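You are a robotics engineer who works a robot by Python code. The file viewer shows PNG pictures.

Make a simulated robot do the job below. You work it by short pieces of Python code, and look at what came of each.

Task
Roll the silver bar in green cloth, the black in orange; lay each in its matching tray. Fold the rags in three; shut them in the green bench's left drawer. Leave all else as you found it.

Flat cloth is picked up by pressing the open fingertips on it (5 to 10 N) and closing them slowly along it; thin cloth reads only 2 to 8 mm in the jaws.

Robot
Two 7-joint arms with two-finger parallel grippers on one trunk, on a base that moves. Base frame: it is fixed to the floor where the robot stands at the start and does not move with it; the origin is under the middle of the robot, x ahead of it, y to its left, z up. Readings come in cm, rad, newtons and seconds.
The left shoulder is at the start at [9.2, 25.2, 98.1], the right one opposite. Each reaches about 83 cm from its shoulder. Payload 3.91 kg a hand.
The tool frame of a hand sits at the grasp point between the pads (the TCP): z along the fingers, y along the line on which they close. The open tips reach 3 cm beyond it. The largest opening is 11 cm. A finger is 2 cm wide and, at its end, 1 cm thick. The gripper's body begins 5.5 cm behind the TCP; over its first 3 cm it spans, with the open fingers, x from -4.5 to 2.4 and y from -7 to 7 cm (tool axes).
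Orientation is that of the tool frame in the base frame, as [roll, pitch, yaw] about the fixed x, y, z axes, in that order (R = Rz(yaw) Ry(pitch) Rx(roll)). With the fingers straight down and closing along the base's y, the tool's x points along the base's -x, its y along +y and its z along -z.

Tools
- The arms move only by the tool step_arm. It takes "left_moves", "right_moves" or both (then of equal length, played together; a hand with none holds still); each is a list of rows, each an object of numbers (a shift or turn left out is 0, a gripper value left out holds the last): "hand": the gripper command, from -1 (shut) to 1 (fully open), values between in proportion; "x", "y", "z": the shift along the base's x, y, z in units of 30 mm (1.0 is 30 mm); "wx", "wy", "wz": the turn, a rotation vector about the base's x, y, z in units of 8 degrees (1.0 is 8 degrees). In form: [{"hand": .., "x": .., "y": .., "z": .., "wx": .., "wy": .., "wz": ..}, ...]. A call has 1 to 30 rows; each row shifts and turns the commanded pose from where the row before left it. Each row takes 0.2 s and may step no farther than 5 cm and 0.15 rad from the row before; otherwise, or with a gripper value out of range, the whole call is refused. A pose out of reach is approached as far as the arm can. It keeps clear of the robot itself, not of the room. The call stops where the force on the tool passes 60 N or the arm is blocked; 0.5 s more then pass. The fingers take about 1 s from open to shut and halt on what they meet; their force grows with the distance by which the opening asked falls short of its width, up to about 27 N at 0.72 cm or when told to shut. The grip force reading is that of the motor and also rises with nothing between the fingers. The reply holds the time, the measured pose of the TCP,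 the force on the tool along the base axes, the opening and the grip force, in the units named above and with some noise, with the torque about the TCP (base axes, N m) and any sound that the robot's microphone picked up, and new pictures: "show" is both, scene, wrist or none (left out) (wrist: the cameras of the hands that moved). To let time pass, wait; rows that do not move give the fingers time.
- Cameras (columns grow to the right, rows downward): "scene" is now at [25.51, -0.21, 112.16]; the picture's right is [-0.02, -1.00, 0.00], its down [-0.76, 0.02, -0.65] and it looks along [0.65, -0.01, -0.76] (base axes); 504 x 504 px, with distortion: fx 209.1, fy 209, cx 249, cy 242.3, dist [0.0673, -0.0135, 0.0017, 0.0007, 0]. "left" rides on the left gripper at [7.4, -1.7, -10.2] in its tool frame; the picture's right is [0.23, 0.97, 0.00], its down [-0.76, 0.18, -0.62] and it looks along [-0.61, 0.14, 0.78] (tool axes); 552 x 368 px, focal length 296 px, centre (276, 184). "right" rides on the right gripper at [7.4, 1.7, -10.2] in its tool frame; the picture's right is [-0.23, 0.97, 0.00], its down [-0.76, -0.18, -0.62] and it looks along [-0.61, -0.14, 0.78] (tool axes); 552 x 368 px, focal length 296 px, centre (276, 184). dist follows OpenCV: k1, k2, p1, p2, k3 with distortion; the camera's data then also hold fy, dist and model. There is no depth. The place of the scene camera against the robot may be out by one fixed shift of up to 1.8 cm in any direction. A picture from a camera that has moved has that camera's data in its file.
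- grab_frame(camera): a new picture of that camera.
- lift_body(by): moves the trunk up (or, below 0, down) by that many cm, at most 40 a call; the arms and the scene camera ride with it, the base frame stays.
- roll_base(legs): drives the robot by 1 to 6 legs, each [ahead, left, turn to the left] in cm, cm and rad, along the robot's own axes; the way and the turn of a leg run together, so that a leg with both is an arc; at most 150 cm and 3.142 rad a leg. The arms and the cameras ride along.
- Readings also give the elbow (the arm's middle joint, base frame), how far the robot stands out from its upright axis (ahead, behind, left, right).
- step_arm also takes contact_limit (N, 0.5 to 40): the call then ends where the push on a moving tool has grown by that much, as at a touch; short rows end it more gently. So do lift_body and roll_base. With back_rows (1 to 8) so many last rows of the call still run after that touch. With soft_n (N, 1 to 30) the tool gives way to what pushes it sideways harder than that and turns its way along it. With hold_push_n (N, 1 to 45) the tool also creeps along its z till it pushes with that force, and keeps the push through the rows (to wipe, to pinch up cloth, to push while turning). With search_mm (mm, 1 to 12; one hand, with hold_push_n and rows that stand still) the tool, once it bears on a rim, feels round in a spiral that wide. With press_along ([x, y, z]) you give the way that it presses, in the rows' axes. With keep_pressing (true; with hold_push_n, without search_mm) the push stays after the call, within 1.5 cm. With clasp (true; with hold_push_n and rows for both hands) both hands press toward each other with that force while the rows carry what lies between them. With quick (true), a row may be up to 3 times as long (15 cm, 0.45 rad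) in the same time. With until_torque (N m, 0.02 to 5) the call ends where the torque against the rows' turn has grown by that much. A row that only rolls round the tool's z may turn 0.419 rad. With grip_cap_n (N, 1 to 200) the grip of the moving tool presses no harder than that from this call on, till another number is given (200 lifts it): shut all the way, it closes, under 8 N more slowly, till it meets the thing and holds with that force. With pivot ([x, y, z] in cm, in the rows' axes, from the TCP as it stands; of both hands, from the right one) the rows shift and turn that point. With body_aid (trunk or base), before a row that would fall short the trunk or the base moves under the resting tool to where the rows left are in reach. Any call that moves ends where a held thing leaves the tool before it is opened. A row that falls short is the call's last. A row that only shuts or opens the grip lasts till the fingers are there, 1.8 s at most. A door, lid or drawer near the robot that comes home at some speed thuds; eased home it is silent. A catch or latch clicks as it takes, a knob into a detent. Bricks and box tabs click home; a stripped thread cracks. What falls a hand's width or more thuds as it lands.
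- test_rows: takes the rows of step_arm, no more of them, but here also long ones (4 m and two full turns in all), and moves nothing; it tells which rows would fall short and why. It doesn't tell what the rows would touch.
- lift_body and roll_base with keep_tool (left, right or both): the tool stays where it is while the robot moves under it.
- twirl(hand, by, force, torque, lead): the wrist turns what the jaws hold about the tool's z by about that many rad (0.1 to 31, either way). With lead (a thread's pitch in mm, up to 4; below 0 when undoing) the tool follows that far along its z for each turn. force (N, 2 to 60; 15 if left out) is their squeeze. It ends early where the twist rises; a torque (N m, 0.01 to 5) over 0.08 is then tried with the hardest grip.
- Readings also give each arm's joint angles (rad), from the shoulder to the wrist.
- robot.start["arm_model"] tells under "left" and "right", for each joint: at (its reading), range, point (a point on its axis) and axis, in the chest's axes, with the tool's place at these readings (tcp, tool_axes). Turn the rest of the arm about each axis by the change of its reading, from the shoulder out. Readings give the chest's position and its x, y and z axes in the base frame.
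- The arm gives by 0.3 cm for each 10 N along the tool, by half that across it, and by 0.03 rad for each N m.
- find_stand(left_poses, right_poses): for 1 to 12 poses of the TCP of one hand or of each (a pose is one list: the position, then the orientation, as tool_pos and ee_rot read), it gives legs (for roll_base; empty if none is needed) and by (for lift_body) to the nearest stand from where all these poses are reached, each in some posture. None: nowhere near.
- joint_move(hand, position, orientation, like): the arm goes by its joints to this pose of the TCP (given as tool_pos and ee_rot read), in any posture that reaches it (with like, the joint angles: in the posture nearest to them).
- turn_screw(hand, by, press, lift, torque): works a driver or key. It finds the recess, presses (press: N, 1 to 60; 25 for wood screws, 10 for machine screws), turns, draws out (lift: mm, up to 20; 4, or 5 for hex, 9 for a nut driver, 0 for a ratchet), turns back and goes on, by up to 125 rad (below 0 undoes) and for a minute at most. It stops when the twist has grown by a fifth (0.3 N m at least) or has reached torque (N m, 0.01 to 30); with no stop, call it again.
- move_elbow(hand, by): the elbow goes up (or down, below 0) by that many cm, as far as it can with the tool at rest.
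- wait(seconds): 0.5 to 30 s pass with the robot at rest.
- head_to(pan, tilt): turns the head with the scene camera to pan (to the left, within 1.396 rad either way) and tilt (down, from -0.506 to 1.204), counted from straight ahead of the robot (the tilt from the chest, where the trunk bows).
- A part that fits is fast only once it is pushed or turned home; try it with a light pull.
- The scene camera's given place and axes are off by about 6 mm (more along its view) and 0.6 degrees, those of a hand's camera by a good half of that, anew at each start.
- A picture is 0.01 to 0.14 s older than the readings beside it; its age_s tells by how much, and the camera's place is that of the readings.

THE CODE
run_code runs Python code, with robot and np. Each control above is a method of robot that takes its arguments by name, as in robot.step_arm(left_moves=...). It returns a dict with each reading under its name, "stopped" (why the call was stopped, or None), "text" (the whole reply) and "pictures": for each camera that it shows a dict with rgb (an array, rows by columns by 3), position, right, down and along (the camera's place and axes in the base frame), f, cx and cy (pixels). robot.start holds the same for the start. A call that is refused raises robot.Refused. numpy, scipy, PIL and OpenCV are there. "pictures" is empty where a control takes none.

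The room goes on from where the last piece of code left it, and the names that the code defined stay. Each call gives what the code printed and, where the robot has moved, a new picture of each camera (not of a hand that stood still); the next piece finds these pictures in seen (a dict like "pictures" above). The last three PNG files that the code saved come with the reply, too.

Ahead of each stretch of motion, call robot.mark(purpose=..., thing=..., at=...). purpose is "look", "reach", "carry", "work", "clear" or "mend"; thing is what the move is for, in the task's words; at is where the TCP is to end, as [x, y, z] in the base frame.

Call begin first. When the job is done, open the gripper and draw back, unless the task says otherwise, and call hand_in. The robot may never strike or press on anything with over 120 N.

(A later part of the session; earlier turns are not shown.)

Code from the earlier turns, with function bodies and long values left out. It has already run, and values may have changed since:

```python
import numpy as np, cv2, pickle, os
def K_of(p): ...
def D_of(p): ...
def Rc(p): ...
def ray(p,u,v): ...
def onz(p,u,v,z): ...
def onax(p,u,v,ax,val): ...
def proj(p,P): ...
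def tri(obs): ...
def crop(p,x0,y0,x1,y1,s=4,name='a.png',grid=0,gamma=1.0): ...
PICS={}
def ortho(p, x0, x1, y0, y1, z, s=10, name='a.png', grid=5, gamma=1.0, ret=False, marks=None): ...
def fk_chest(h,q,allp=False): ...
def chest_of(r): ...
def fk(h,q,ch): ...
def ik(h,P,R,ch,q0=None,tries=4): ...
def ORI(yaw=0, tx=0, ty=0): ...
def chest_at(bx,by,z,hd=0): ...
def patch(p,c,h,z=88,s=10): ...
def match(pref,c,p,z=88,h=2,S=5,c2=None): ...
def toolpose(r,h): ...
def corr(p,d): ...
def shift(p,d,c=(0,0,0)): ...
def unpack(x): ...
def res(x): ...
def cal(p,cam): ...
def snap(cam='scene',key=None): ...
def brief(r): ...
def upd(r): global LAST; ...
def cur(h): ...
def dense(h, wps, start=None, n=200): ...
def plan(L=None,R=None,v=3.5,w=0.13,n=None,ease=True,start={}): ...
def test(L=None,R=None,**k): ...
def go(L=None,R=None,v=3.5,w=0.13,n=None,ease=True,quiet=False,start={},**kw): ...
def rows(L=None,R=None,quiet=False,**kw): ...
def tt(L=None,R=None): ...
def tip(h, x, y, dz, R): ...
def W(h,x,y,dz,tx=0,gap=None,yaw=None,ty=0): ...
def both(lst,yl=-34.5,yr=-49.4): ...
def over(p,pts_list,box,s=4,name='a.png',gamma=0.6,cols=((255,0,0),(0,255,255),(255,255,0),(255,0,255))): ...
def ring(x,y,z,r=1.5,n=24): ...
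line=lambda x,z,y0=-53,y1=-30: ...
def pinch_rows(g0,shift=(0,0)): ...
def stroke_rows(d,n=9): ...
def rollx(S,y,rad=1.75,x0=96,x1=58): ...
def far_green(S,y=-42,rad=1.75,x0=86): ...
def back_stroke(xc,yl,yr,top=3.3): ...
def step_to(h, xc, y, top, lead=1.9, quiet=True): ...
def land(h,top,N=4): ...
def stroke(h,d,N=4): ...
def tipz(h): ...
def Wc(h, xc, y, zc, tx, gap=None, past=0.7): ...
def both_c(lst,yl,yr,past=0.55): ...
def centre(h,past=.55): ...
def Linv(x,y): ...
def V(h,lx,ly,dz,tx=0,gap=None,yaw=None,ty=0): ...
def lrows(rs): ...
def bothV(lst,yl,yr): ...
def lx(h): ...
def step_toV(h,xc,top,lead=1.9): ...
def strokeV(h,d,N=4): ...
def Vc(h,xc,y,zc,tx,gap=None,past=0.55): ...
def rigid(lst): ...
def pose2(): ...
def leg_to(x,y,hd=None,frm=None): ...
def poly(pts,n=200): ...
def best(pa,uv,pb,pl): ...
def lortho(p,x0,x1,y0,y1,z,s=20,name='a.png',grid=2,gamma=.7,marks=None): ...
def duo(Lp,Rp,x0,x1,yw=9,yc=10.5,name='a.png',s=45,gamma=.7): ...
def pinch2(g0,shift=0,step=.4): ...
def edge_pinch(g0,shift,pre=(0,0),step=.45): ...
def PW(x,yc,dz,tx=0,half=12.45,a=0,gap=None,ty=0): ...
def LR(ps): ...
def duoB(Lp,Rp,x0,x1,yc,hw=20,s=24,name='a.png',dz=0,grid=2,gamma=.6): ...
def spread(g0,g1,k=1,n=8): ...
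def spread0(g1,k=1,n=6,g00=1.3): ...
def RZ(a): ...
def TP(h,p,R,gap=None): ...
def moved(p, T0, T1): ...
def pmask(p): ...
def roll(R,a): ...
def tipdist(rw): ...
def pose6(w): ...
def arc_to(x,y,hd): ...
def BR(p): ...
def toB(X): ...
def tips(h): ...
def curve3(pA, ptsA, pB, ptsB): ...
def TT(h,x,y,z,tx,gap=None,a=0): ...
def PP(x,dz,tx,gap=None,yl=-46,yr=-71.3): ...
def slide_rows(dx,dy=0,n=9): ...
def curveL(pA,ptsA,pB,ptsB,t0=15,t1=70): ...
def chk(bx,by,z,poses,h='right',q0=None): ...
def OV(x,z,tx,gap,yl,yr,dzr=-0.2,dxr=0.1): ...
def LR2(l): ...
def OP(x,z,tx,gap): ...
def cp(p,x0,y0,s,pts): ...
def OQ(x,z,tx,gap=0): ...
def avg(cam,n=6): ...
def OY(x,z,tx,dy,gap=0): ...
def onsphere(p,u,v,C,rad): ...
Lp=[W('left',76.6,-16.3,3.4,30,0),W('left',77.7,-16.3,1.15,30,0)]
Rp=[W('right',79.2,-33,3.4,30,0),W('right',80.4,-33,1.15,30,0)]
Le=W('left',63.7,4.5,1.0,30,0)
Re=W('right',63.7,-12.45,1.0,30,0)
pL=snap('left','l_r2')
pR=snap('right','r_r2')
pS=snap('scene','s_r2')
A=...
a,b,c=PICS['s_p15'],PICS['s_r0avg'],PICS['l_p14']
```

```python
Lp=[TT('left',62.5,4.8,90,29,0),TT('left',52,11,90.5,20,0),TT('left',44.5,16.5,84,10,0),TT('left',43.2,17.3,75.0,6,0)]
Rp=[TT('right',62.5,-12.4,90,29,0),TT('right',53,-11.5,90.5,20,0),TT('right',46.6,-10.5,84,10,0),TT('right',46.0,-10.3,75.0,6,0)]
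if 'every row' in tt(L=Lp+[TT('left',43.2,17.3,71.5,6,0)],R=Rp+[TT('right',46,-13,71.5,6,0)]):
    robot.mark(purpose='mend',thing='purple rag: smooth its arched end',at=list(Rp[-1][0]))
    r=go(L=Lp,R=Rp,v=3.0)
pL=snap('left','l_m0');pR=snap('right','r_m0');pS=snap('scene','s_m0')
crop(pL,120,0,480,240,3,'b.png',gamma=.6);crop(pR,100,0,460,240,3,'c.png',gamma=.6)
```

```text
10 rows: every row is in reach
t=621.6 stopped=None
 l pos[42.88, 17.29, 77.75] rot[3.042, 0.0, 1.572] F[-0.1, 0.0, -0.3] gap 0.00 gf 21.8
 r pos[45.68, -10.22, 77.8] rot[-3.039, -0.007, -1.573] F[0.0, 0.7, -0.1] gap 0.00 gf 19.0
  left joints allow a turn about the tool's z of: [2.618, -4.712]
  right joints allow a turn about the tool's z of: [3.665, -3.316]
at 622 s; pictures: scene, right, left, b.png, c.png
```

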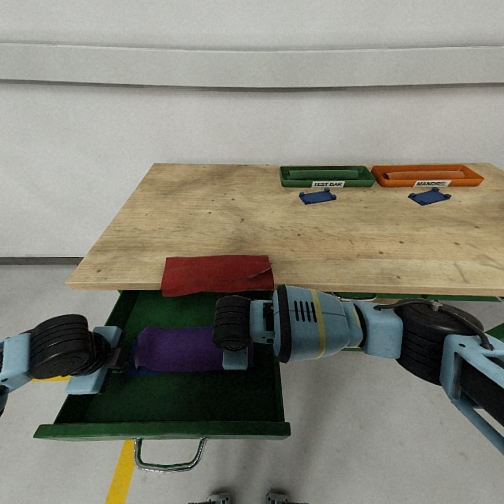

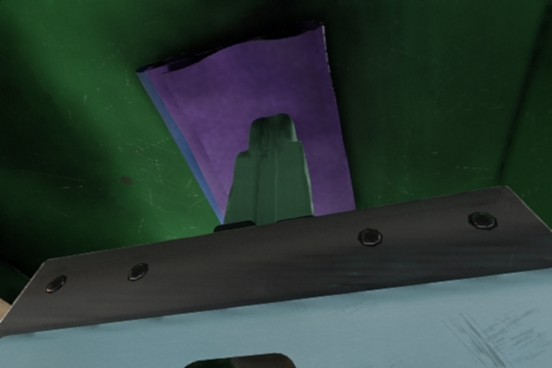

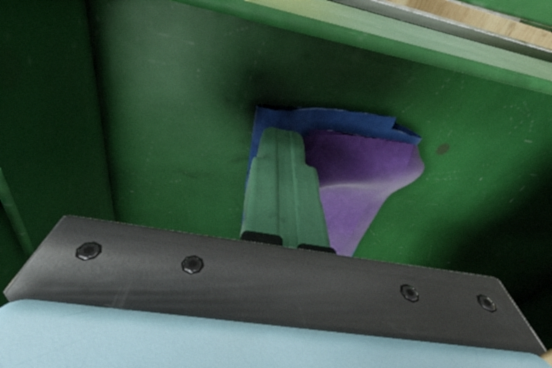

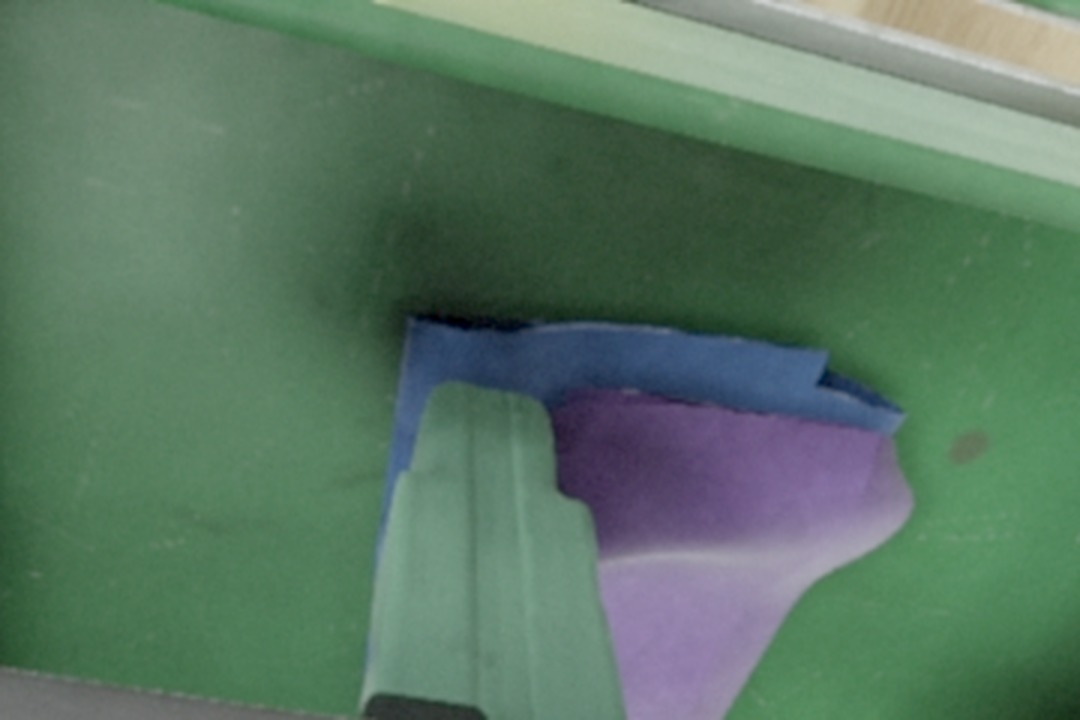

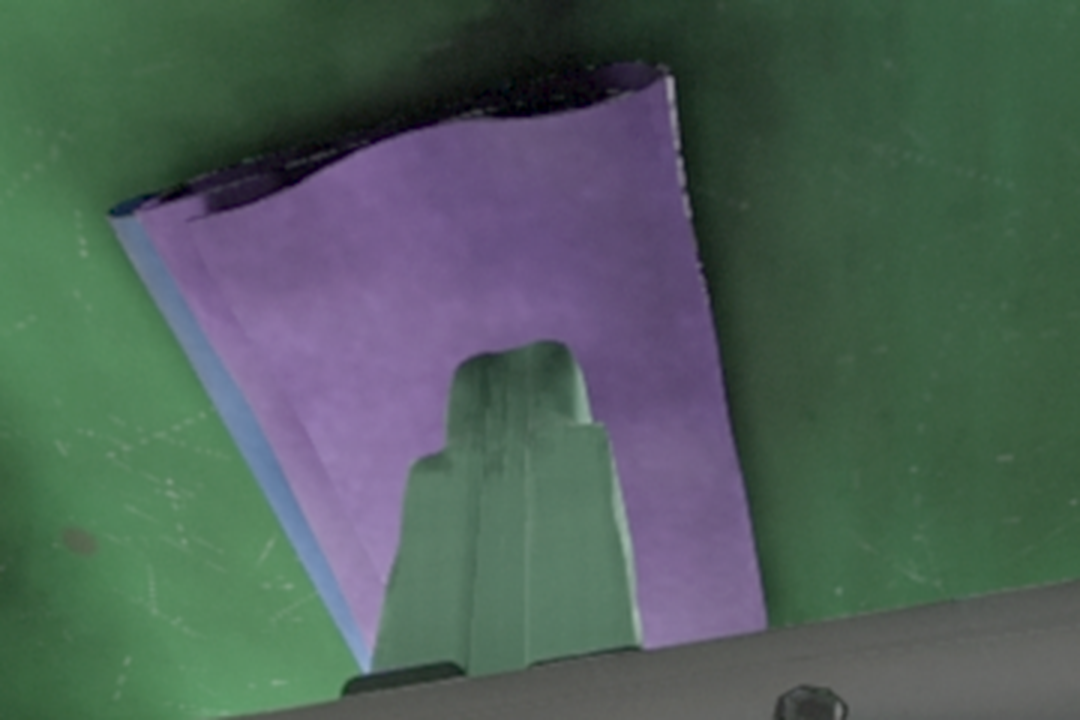

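```python
print([onz(pL,u,v,72.0).round(1).tolist() for u,v in cp(pL,120,0,3,[(410,318),(570,395),(825,350),(890,435)])],[onz(pR,u,v,72.0).round(1).tolist() for u,v in cp(pR,100,0,3,[(668,75),(138,208)])])
r=go(L=[TT('left',43.1,17.3,72.2,6,0)],R=[TT('right',45.8,-10.3,72.5,6,0)],v=1.0,contact_limit=3)
r=rows(L=[{},{},{},{}],hold_push_n=4,keep_pressing=True)
print(tips('left'))
r=rows(R=[{},{},{},{}]+[dict(y=-d) for d in(0.2,0.4,0.5,0.5,0.5,0.3)]+[{}],hold_push_n=2)
print(tips('right'))
pL=snap('left','l_m1');pR=snap('right','r_m1');pS=avg('scene')
crop(pL,120,0,480,240,3,'b.png',gamma=.6);crop(pR,100,0,460,240,3,'c.png',gamma=.6);crop(pS,110,305,280,390,6,'a.png',gamma=.5)
```

```text
[[42.1, 17.8, 72.0], [45.5, 16.8, 72.0], [50.4, 18.7, 72.0], [52.9, 17.1, 72.0]] [[43.1, -14.0, 72.0], [52.9, -13.8, 72.0]]
t=623.1 stopped=None
 l pos[42.83, 17.3, 75.26] rot[3.032, 0.0, 1.574] F[0.2, -0.2, -0.4] gap 0.00 gf 21.2
 r pos[45.46, -10.31, 75.51] rot[-3.039, 0.002, -1.573] F[-0.1, 0.6, -0.2] gap 0.00 gf 18.8
  left joints allow a turn about the tool's z of: [2.618, -4.712]
  right joints allow a turn about the tool's z of: [3.665, -3.316]
t=624.2 stopped=None
 l pos[42.84, 17.26, 74.73] rot[3.032, 0.0, 1.574] F[0.3, 0.1, -0.2] gap 0.00 gf 21.1
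 r pos[45.47, -10.32, 75.53] rot[-3.039, 0.002, -1.573] F[-0.1, 0.6, -0.2] gap 0.00 gf 18.6
  left joints allow a turn about the tool's z of: [2.618, -4.712]
[43.17 17.26 71.75]
t=626.6 stopped=None
 l pos[42.9, 17.35, 74.18] rot[3.032, 0.0, 1.574] F[-0.8, 0.3, 3.4] gap 0.00 gf 21.8
 r pos[45.5, -12.69, 74.69] rot[-3.039, 0.004, -1.573] F[0.0, 0.7, -0.1] gap 0.00 gf 18.3
  right joints allow a turn about the tool's z of: [3.84, -3.491]
[ 45.81 -12.68  71.71]
at 627 s; pictures: scene, right, left, b.png, c.png, a.png
```

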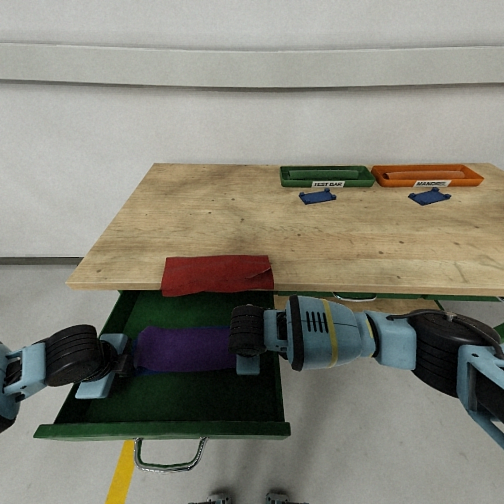

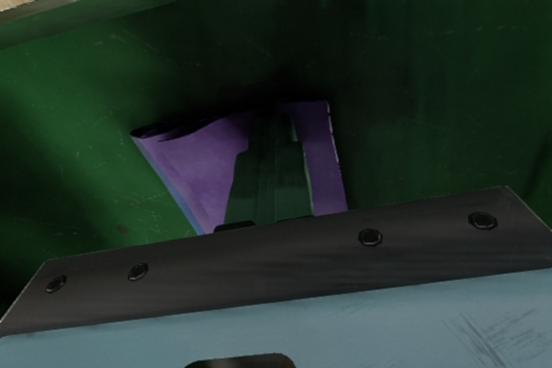

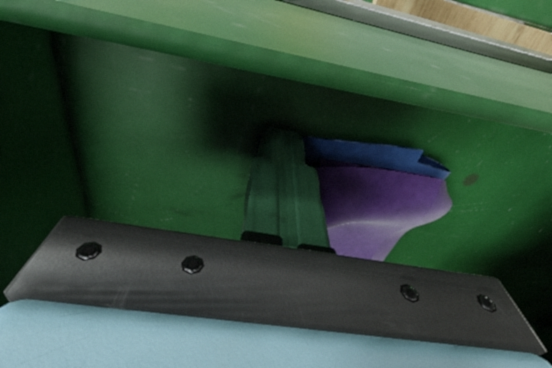

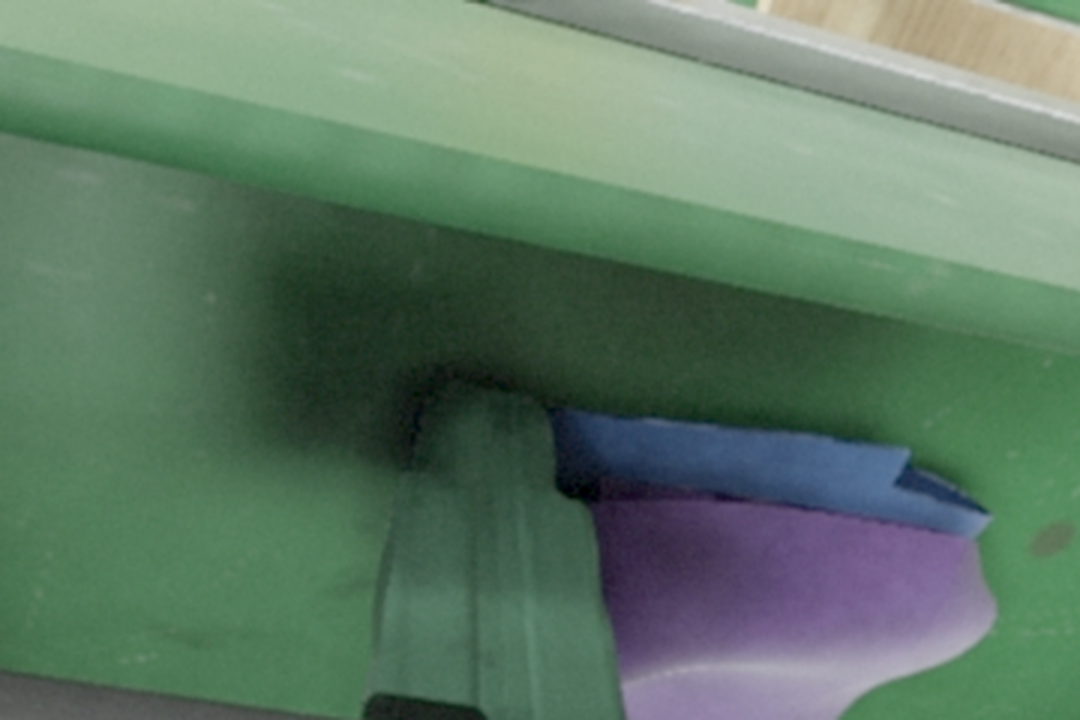

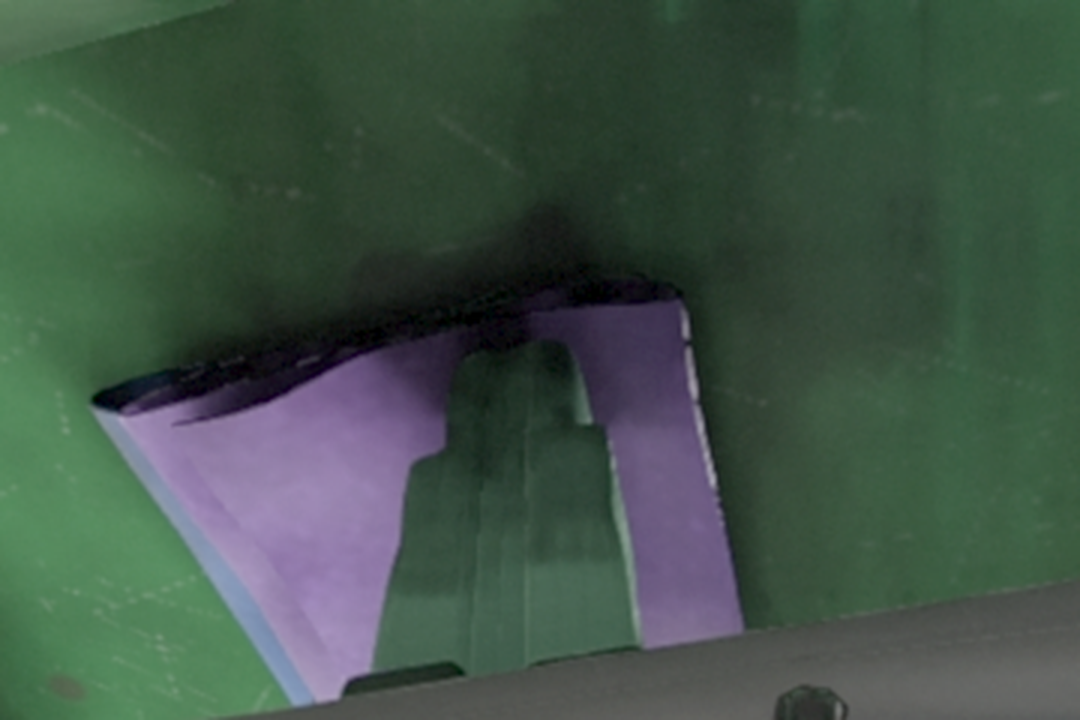

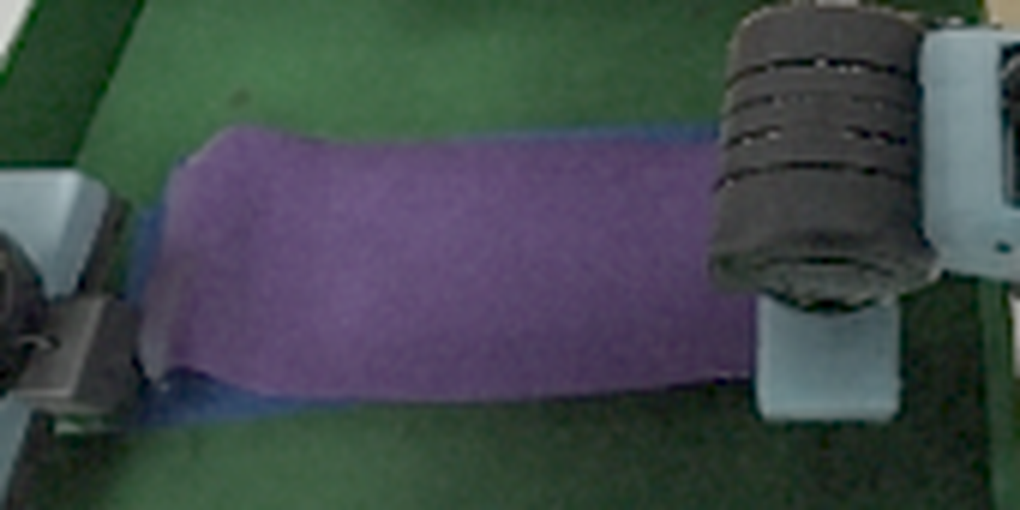

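```python
r=rows(R=[dict(y=0.7,z=0.35),dict(y=1.2,z=0.1),dict(y=0.6,z=-0.35),dict(z=-0.4)],quiet=True)
r=rows(R=[{},{},{},{},{}],hold_push_n=2.5)
print(tips('right'))
if r['right_wrist_force'][2]>1.2:
    r=rows(R=[dict(y=-d) for d in(0.2,0.4,0.5,0.5,0.5,0.3)]+[{}],hold_push_n=2.5)
    print(tips('right'))
pL=snap('left','l_m2');pR=snap('right','r_m2');pS=avg('scene')
crop(pL,120,0,480,240,3,'b.png',gamma=.6);crop(pR,100,0,460,240,3,'c.png',gamma=.6);crop(pS,110,305,280,390,6,'a.png',gamma=.5)
```

```text
t=629.1 stopped=None
 l pos[42.9, 17.35, 74.19] rot[3.032, 0.0, 1.574] F[-0.7, 0.2, 2.8] gap 0.00 gf 21.7
 r pos[45.54, -10.2, 74.21] rot[-3.039, 0.002, -1.573] F[0.2, 0.4, 2.4] gap 0.00 gf 18.0
  right joints allow a turn about the tool's z of: [3.665, -3.316]
[ 45.85 -10.19  71.23]
t=630.7 stopped=None
 l pos[42.9, 17.3, 74.19] rot[3.03, 0.002, 1.573] F[-0.1, -0.3, 2.8] gap 0.00 gf 21.0
 r pos[45.56, -12.53, 74.21] rot[-3.039, 0.005, -1.573] F[-0.5, 2.4, 2.6] gap 0.00 gf 18.8
  right joints allow a turn about the tool's z of: [3.84, -3.491]
[ 45.87 -12.52  71.23]
at 631 s; pictures: scene, right, b.png, c.png, a.png
```

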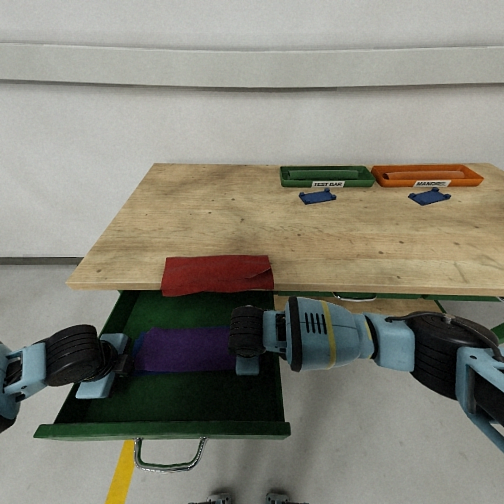

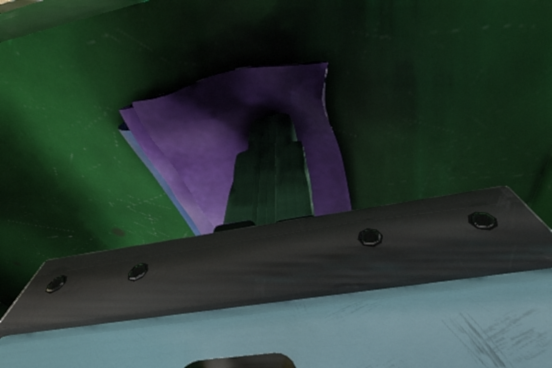

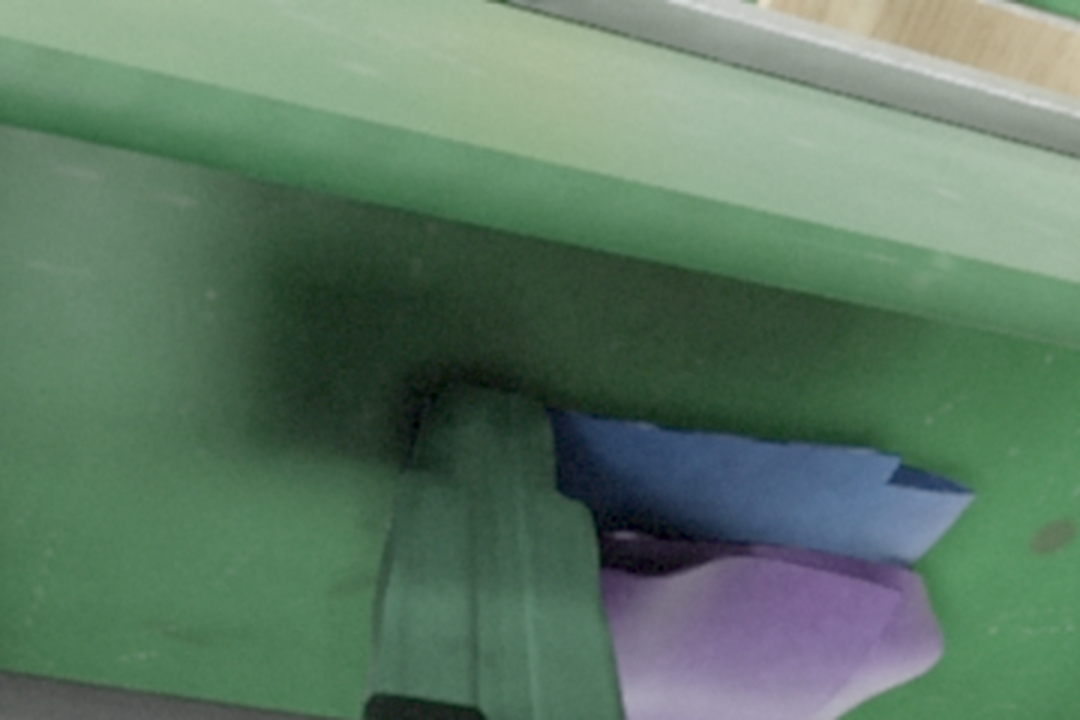

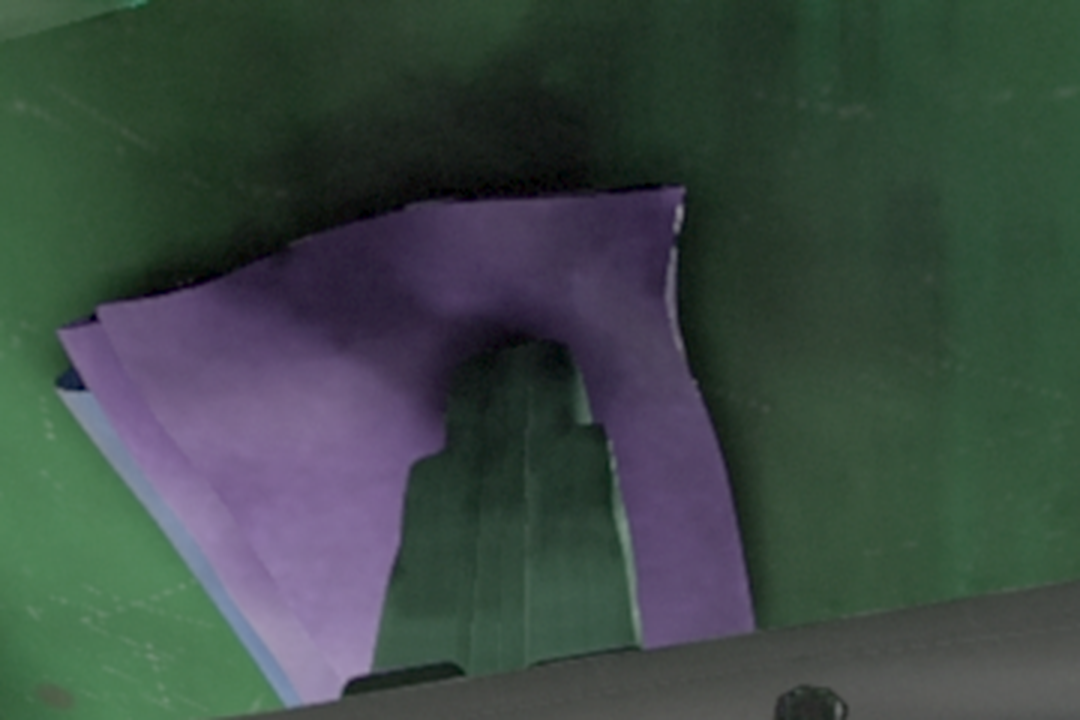

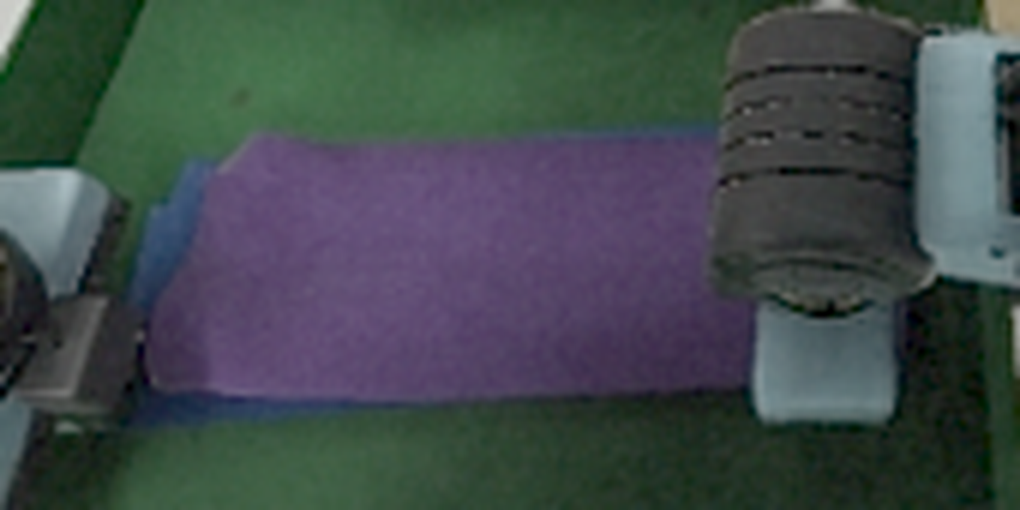

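```python
ortho(pS,50,72,-24,14,86.4,26,'a.png',grid=5,gamma=0.6)
yl,yr=4.6,-12.6
Lp=[TT('left',43.3,17.1,75.5,7,0),TT('left',45.5,13,82,24,1.0),TT('left',49.5,7.5,85.6,52,3.2),TT('left',52.2,yl,85.8,74,5.0)]
Rp=[TT('right',45.9,-12.5,75.5,7,0),TT('right',47,-12.5,82,24,1.0),TT('right',50.5,yr,85.5,52,3.2),TT('right',53.5,yr,85.8,74,4.4)]
if 'every row' in tt(L=Lp+[TT('left',58.3,yl,85.6,78,5)],R=Rp+[TT('right',58.3,yr,85.6,78,5)]):
    robot.mark(purpose='reach',thing='red rag: its overhanging fold',at=list(Lp[-1][0]))
    r=go(L=Lp,R=Rp,v=2.8)
pL=snap('left','l_r3');pR=snap('right','r_r3');pS=avg('scene')
crop(pL,160,0,400,250,4,'b.png',gamma=.6);crop(pR,160,0,400,250,4,'c.png',gamma=.6)
crop(pS,150,245,290,305,8,'a.png',grid=10,gamma=.6)
```

```text
12 rows: every row is in reach
t=633.9 stopped=None
 l pos[49.41, 4.61, 86.46] rot[1.855, -0.003, 1.576] F[-0.1, 0.0, 0.2] gap 5.00 gf 0.0
 r pos[50.64, -12.64, 86.55] rot[-1.849, 0.002, -1.574] F[0.2, 0.3, -0.3] gap 4.48 gf 0.0
  left joints allow a turn about the tool's z of: [3.84, -4.189]
  right joints allow a turn about the tool's z of: [3.491, -2.094]
at 634 s; pictures: scene, right, left, b.png, c.png, a.png
```

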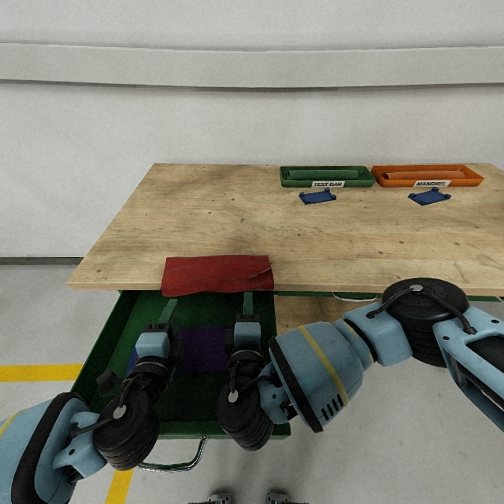

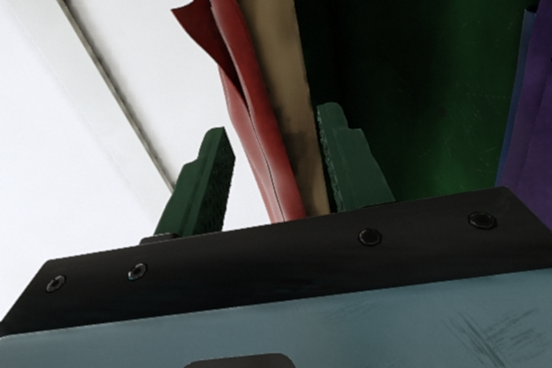

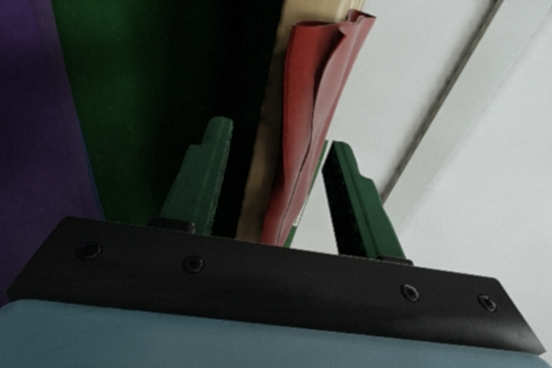

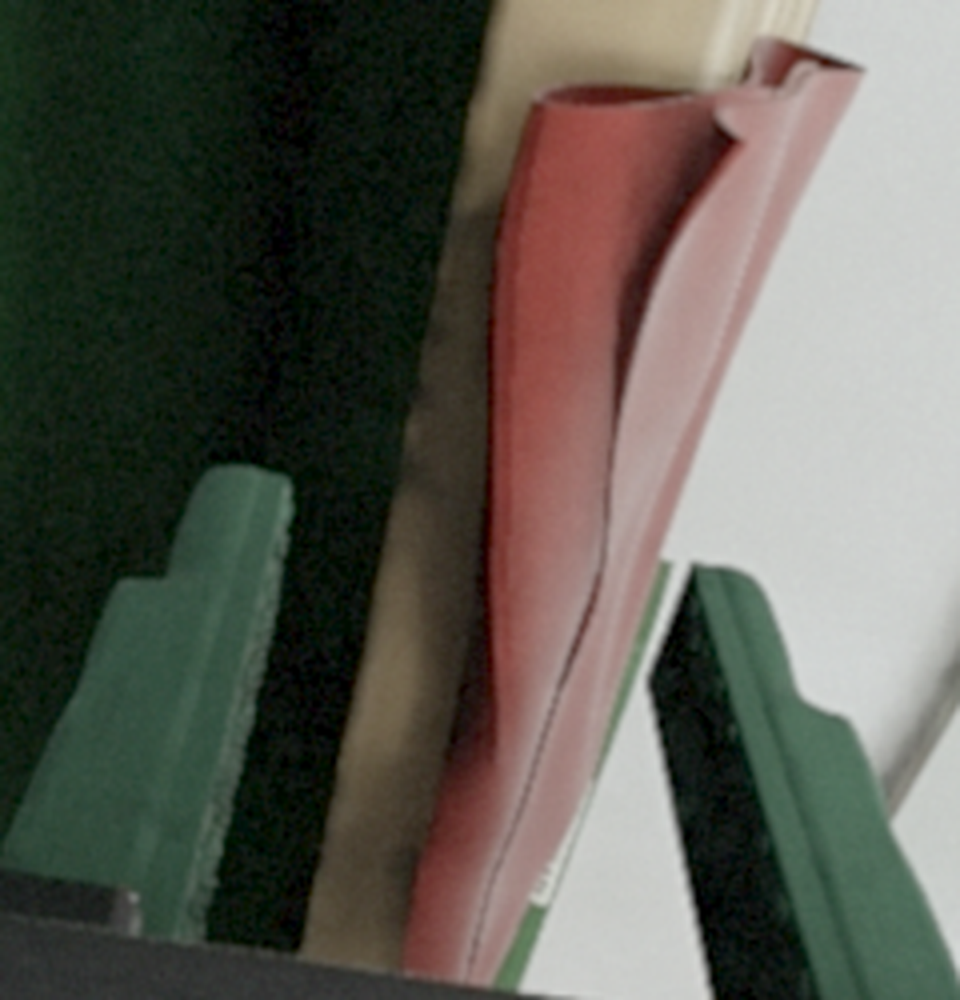

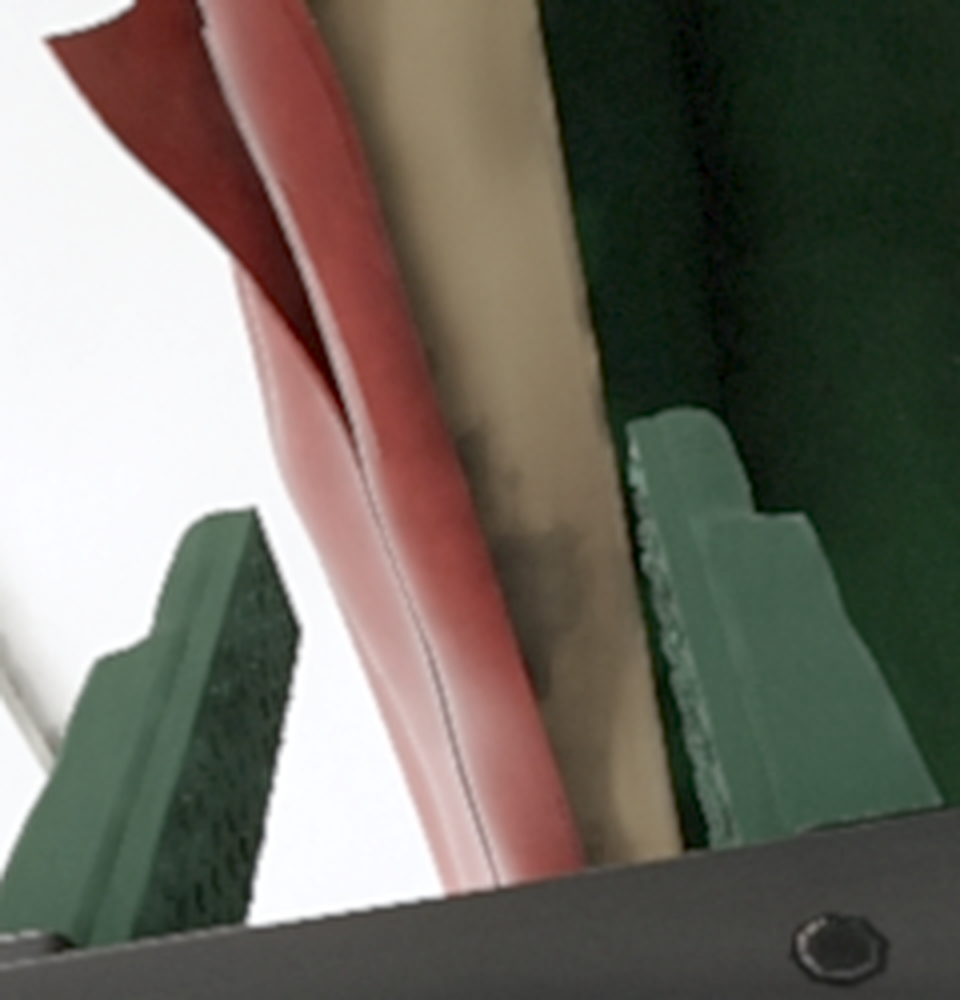

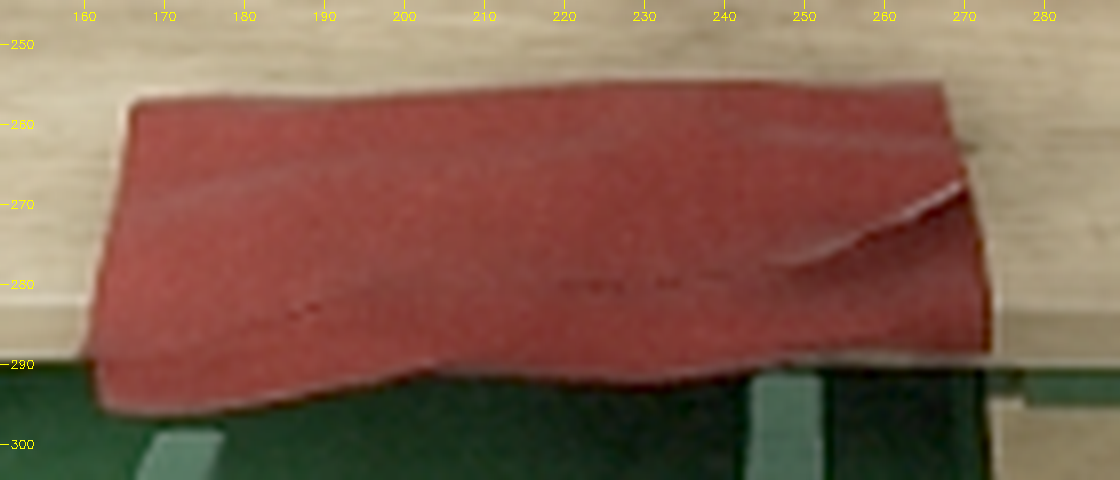

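```python
A=[(162,295.5),(172,296.3),(188,294.5),(203,291),(215,291.3),(228,292.3),(245,290),(258,288.3),(273,288.3)]
H=[(161,288),(175,285.5),(188,283.2),(205,280),(225,280),(240,279.5),(250,277.5),(260,272.5),(270,267.5)]
print('L fold',curve3(pS,A,pL,cp(pL,160,0,4,[(533,102),(495,280),(487,450),(490,640)])));print('L flap',curve3(pS,H,pL,cp(pL,160,0,4,[(742,140),(650,290),(612,450),(590,620)])))
print('R fold',curve3(pS,A,pR,cp(pR,160,0,4,[(310,10),(385,240),(460,460),(530,680)])));print('R flap',curve3(pS,H,pR,cp(pR,160,0,4,[(48,40),(230,250),(345,410),(395,570),(440,690)])))
yl,yr=4.8,-12.2
r=go(L=[TT('left',58.2,yl,85.8,78,4.6)],R=[TT('right',58.1,yr,85.7,78,4.2)],v=1.6)
pL=snap('left','l_r4');pR=snap('right','r_r4')
crop(pL,160,0,400,250,4,'b.png',gamma=.6);crop(pR,140,0,380,250,4,'c.png',gamma=.6)
```

```text
L fold [[56.28  9.33 84.27]
 [55.99  7.11 84.39]
 [55.91  4.71 84.9 ]
 [55.89  1.55 85.75]]
L flap [[56.81  9.56 87.  ]
 [57.66  7.18 86.39]
 [58.09  4.46 86.57]
 [58.42  1.09 87.15]]
R fold [[ 57.67 -18.04  85.34]
 [ 57.73 -15.13  85.17]
 [ 57.34 -11.77  84.99]
 [ 56.79  -7.73  84.86]]
R flap [[ 61.77 -18.31  88.7 ]
 [ 60.78 -14.94  87.19]
 [ 60.14 -12.06  86.24]
 [ 59.68  -9.05  86.29]
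 [ 59.68  -6.18  86.15]]
t=635.6 stopped=None
 l pos[55.18, 4.82, 86.45] rot[1.779, -0.005, 1.571] F[0.2, -0.1, -0.2] gap 4.70 gf 0.1
 r pos[55.15, -12.22, 86.31] rot[-1.786, -0.003, -1.57] F[0.0, 0.5, -0.5] gap 4.19 gf 0.2
  left joints allow a turn about the tool's z of: [3.84, -4.189]
  right joints allow a turn about the tool's z of: [3.491, -4.014]
at 636 s; pictures: scene, right, left, b.png, c.png
```

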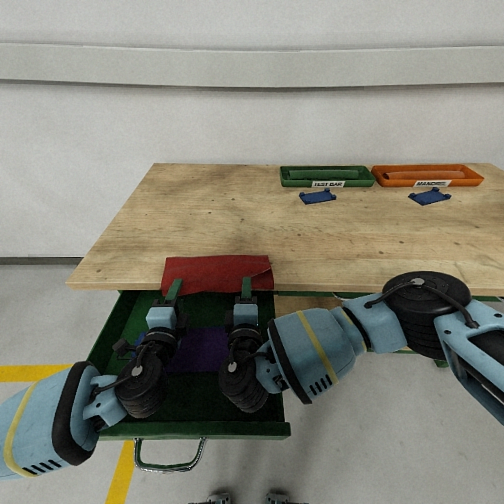

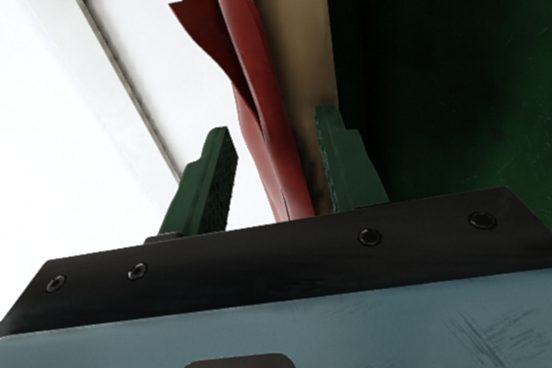

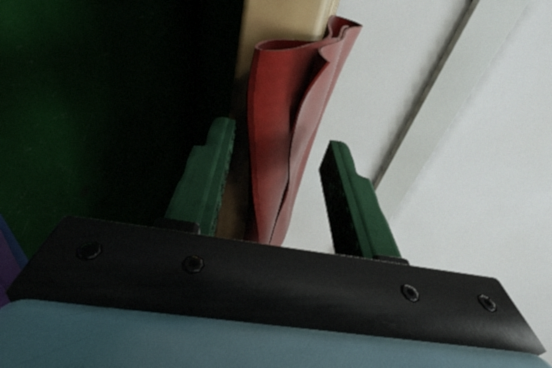

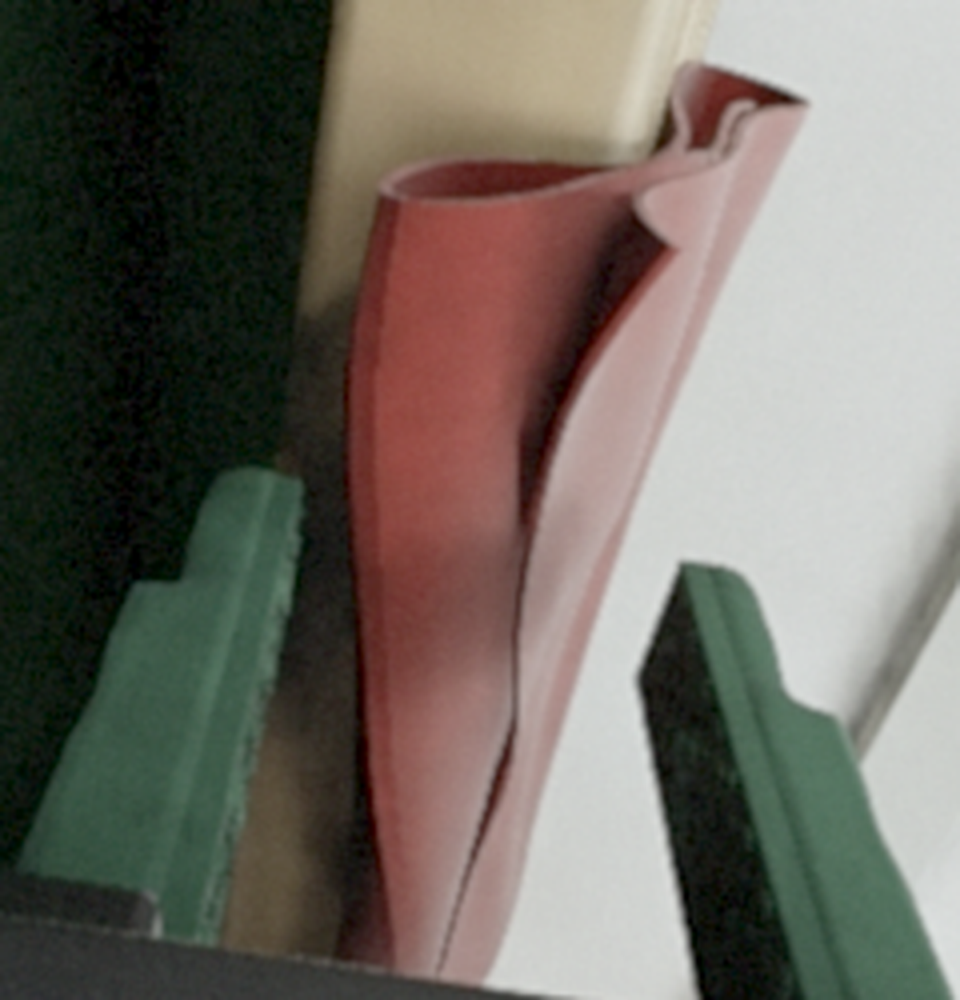

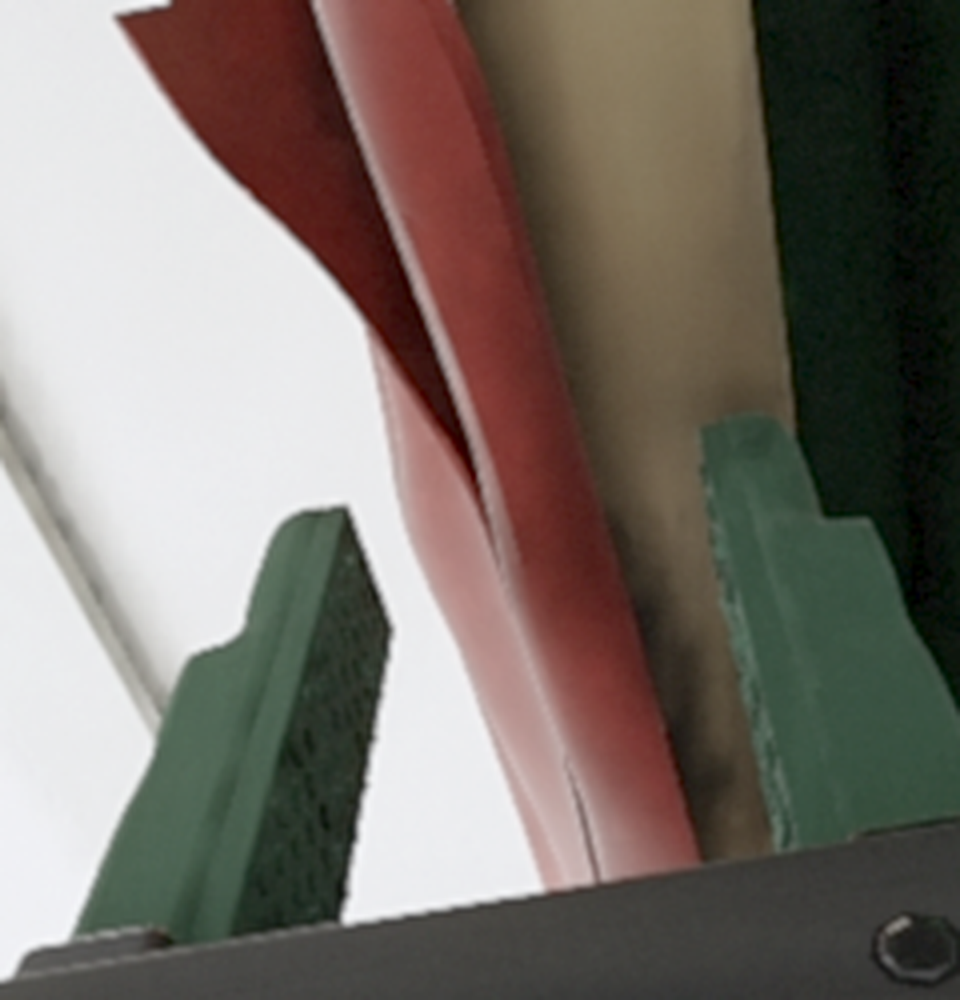

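```python
robot.mark(purpose='work',thing='red rag: draw it out over the edge',at=[53.3,4.8,87.7])
gl=[dict(gap=3.6,z=0.2),dict(gap=2.6,z=0.3),dict(gap=1.6,z=0.35,x=0.1),dict(gap=0)]
gr=[dict(gap=3.3,z=0.1,x=0.2),dict(gap=2.4,z=0.2,x=0.1),dict(gap=1.5,z=0.3,x=0.1),dict(gap=0)]
r=rows(L=gl,R=gr)
if r['left_finger_gap']>0.15 and r['right_finger_gap']>0.15:
    r=go(L=[TT('left',56.1,yl,87.0,78,0)],R=[TT('right',55.0,yr,86.9,78,0)],v=1.0)
pL=snap('left','l_r5');pR=snap('right','r_r5');pS=avg('scene')
crop(pL,160,0,400,250,4,'b.png',gamma=.6);crop(pR,140,0,380,250,4,'c.png',gamma=.6)
crop(pS,150,245,290,315,8,'a.png',grid=10,gamma=.6)
```

```text
t=641.7 stopped=None
 l pos[55.31, 4.8, 87.25] rot[1.778, -0.004, 1.567] F[0.0, -0.9, 0.0] gap 0.92 gf 27.4
 r pos[55.55, -12.19, 86.88] rot[-1.778, -0.003, -1.569] F[0.2, 1.6, -0.6] gap 0.78 gf 15.1
  left joints allow a turn about the tool's z of: [3.84, -4.189]
  right joints allow a turn about the tool's z of: [3.491, -4.014]
t=643.4 stopped=None
 l pos[53.12, 4.83, 87.6] rot[1.78, 0.007, 1.572] F[-0.4, -2.2, 0.0] gap 0.49 gf 16.3
 r pos[52.07, -12.24, 87.5] rot[-1.778, -0.002, -1.567] F[0.7, 2.4, -0.2] gap 0.24 gf 26.8
  left joints allow a turn about the tool's z of: [3.84, -4.189]
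  right joints allow a turn about the tool's z of: [3.491, -2.094]
at 643 s; pictures: scene, right, left, b.png, c.png, a.png
```

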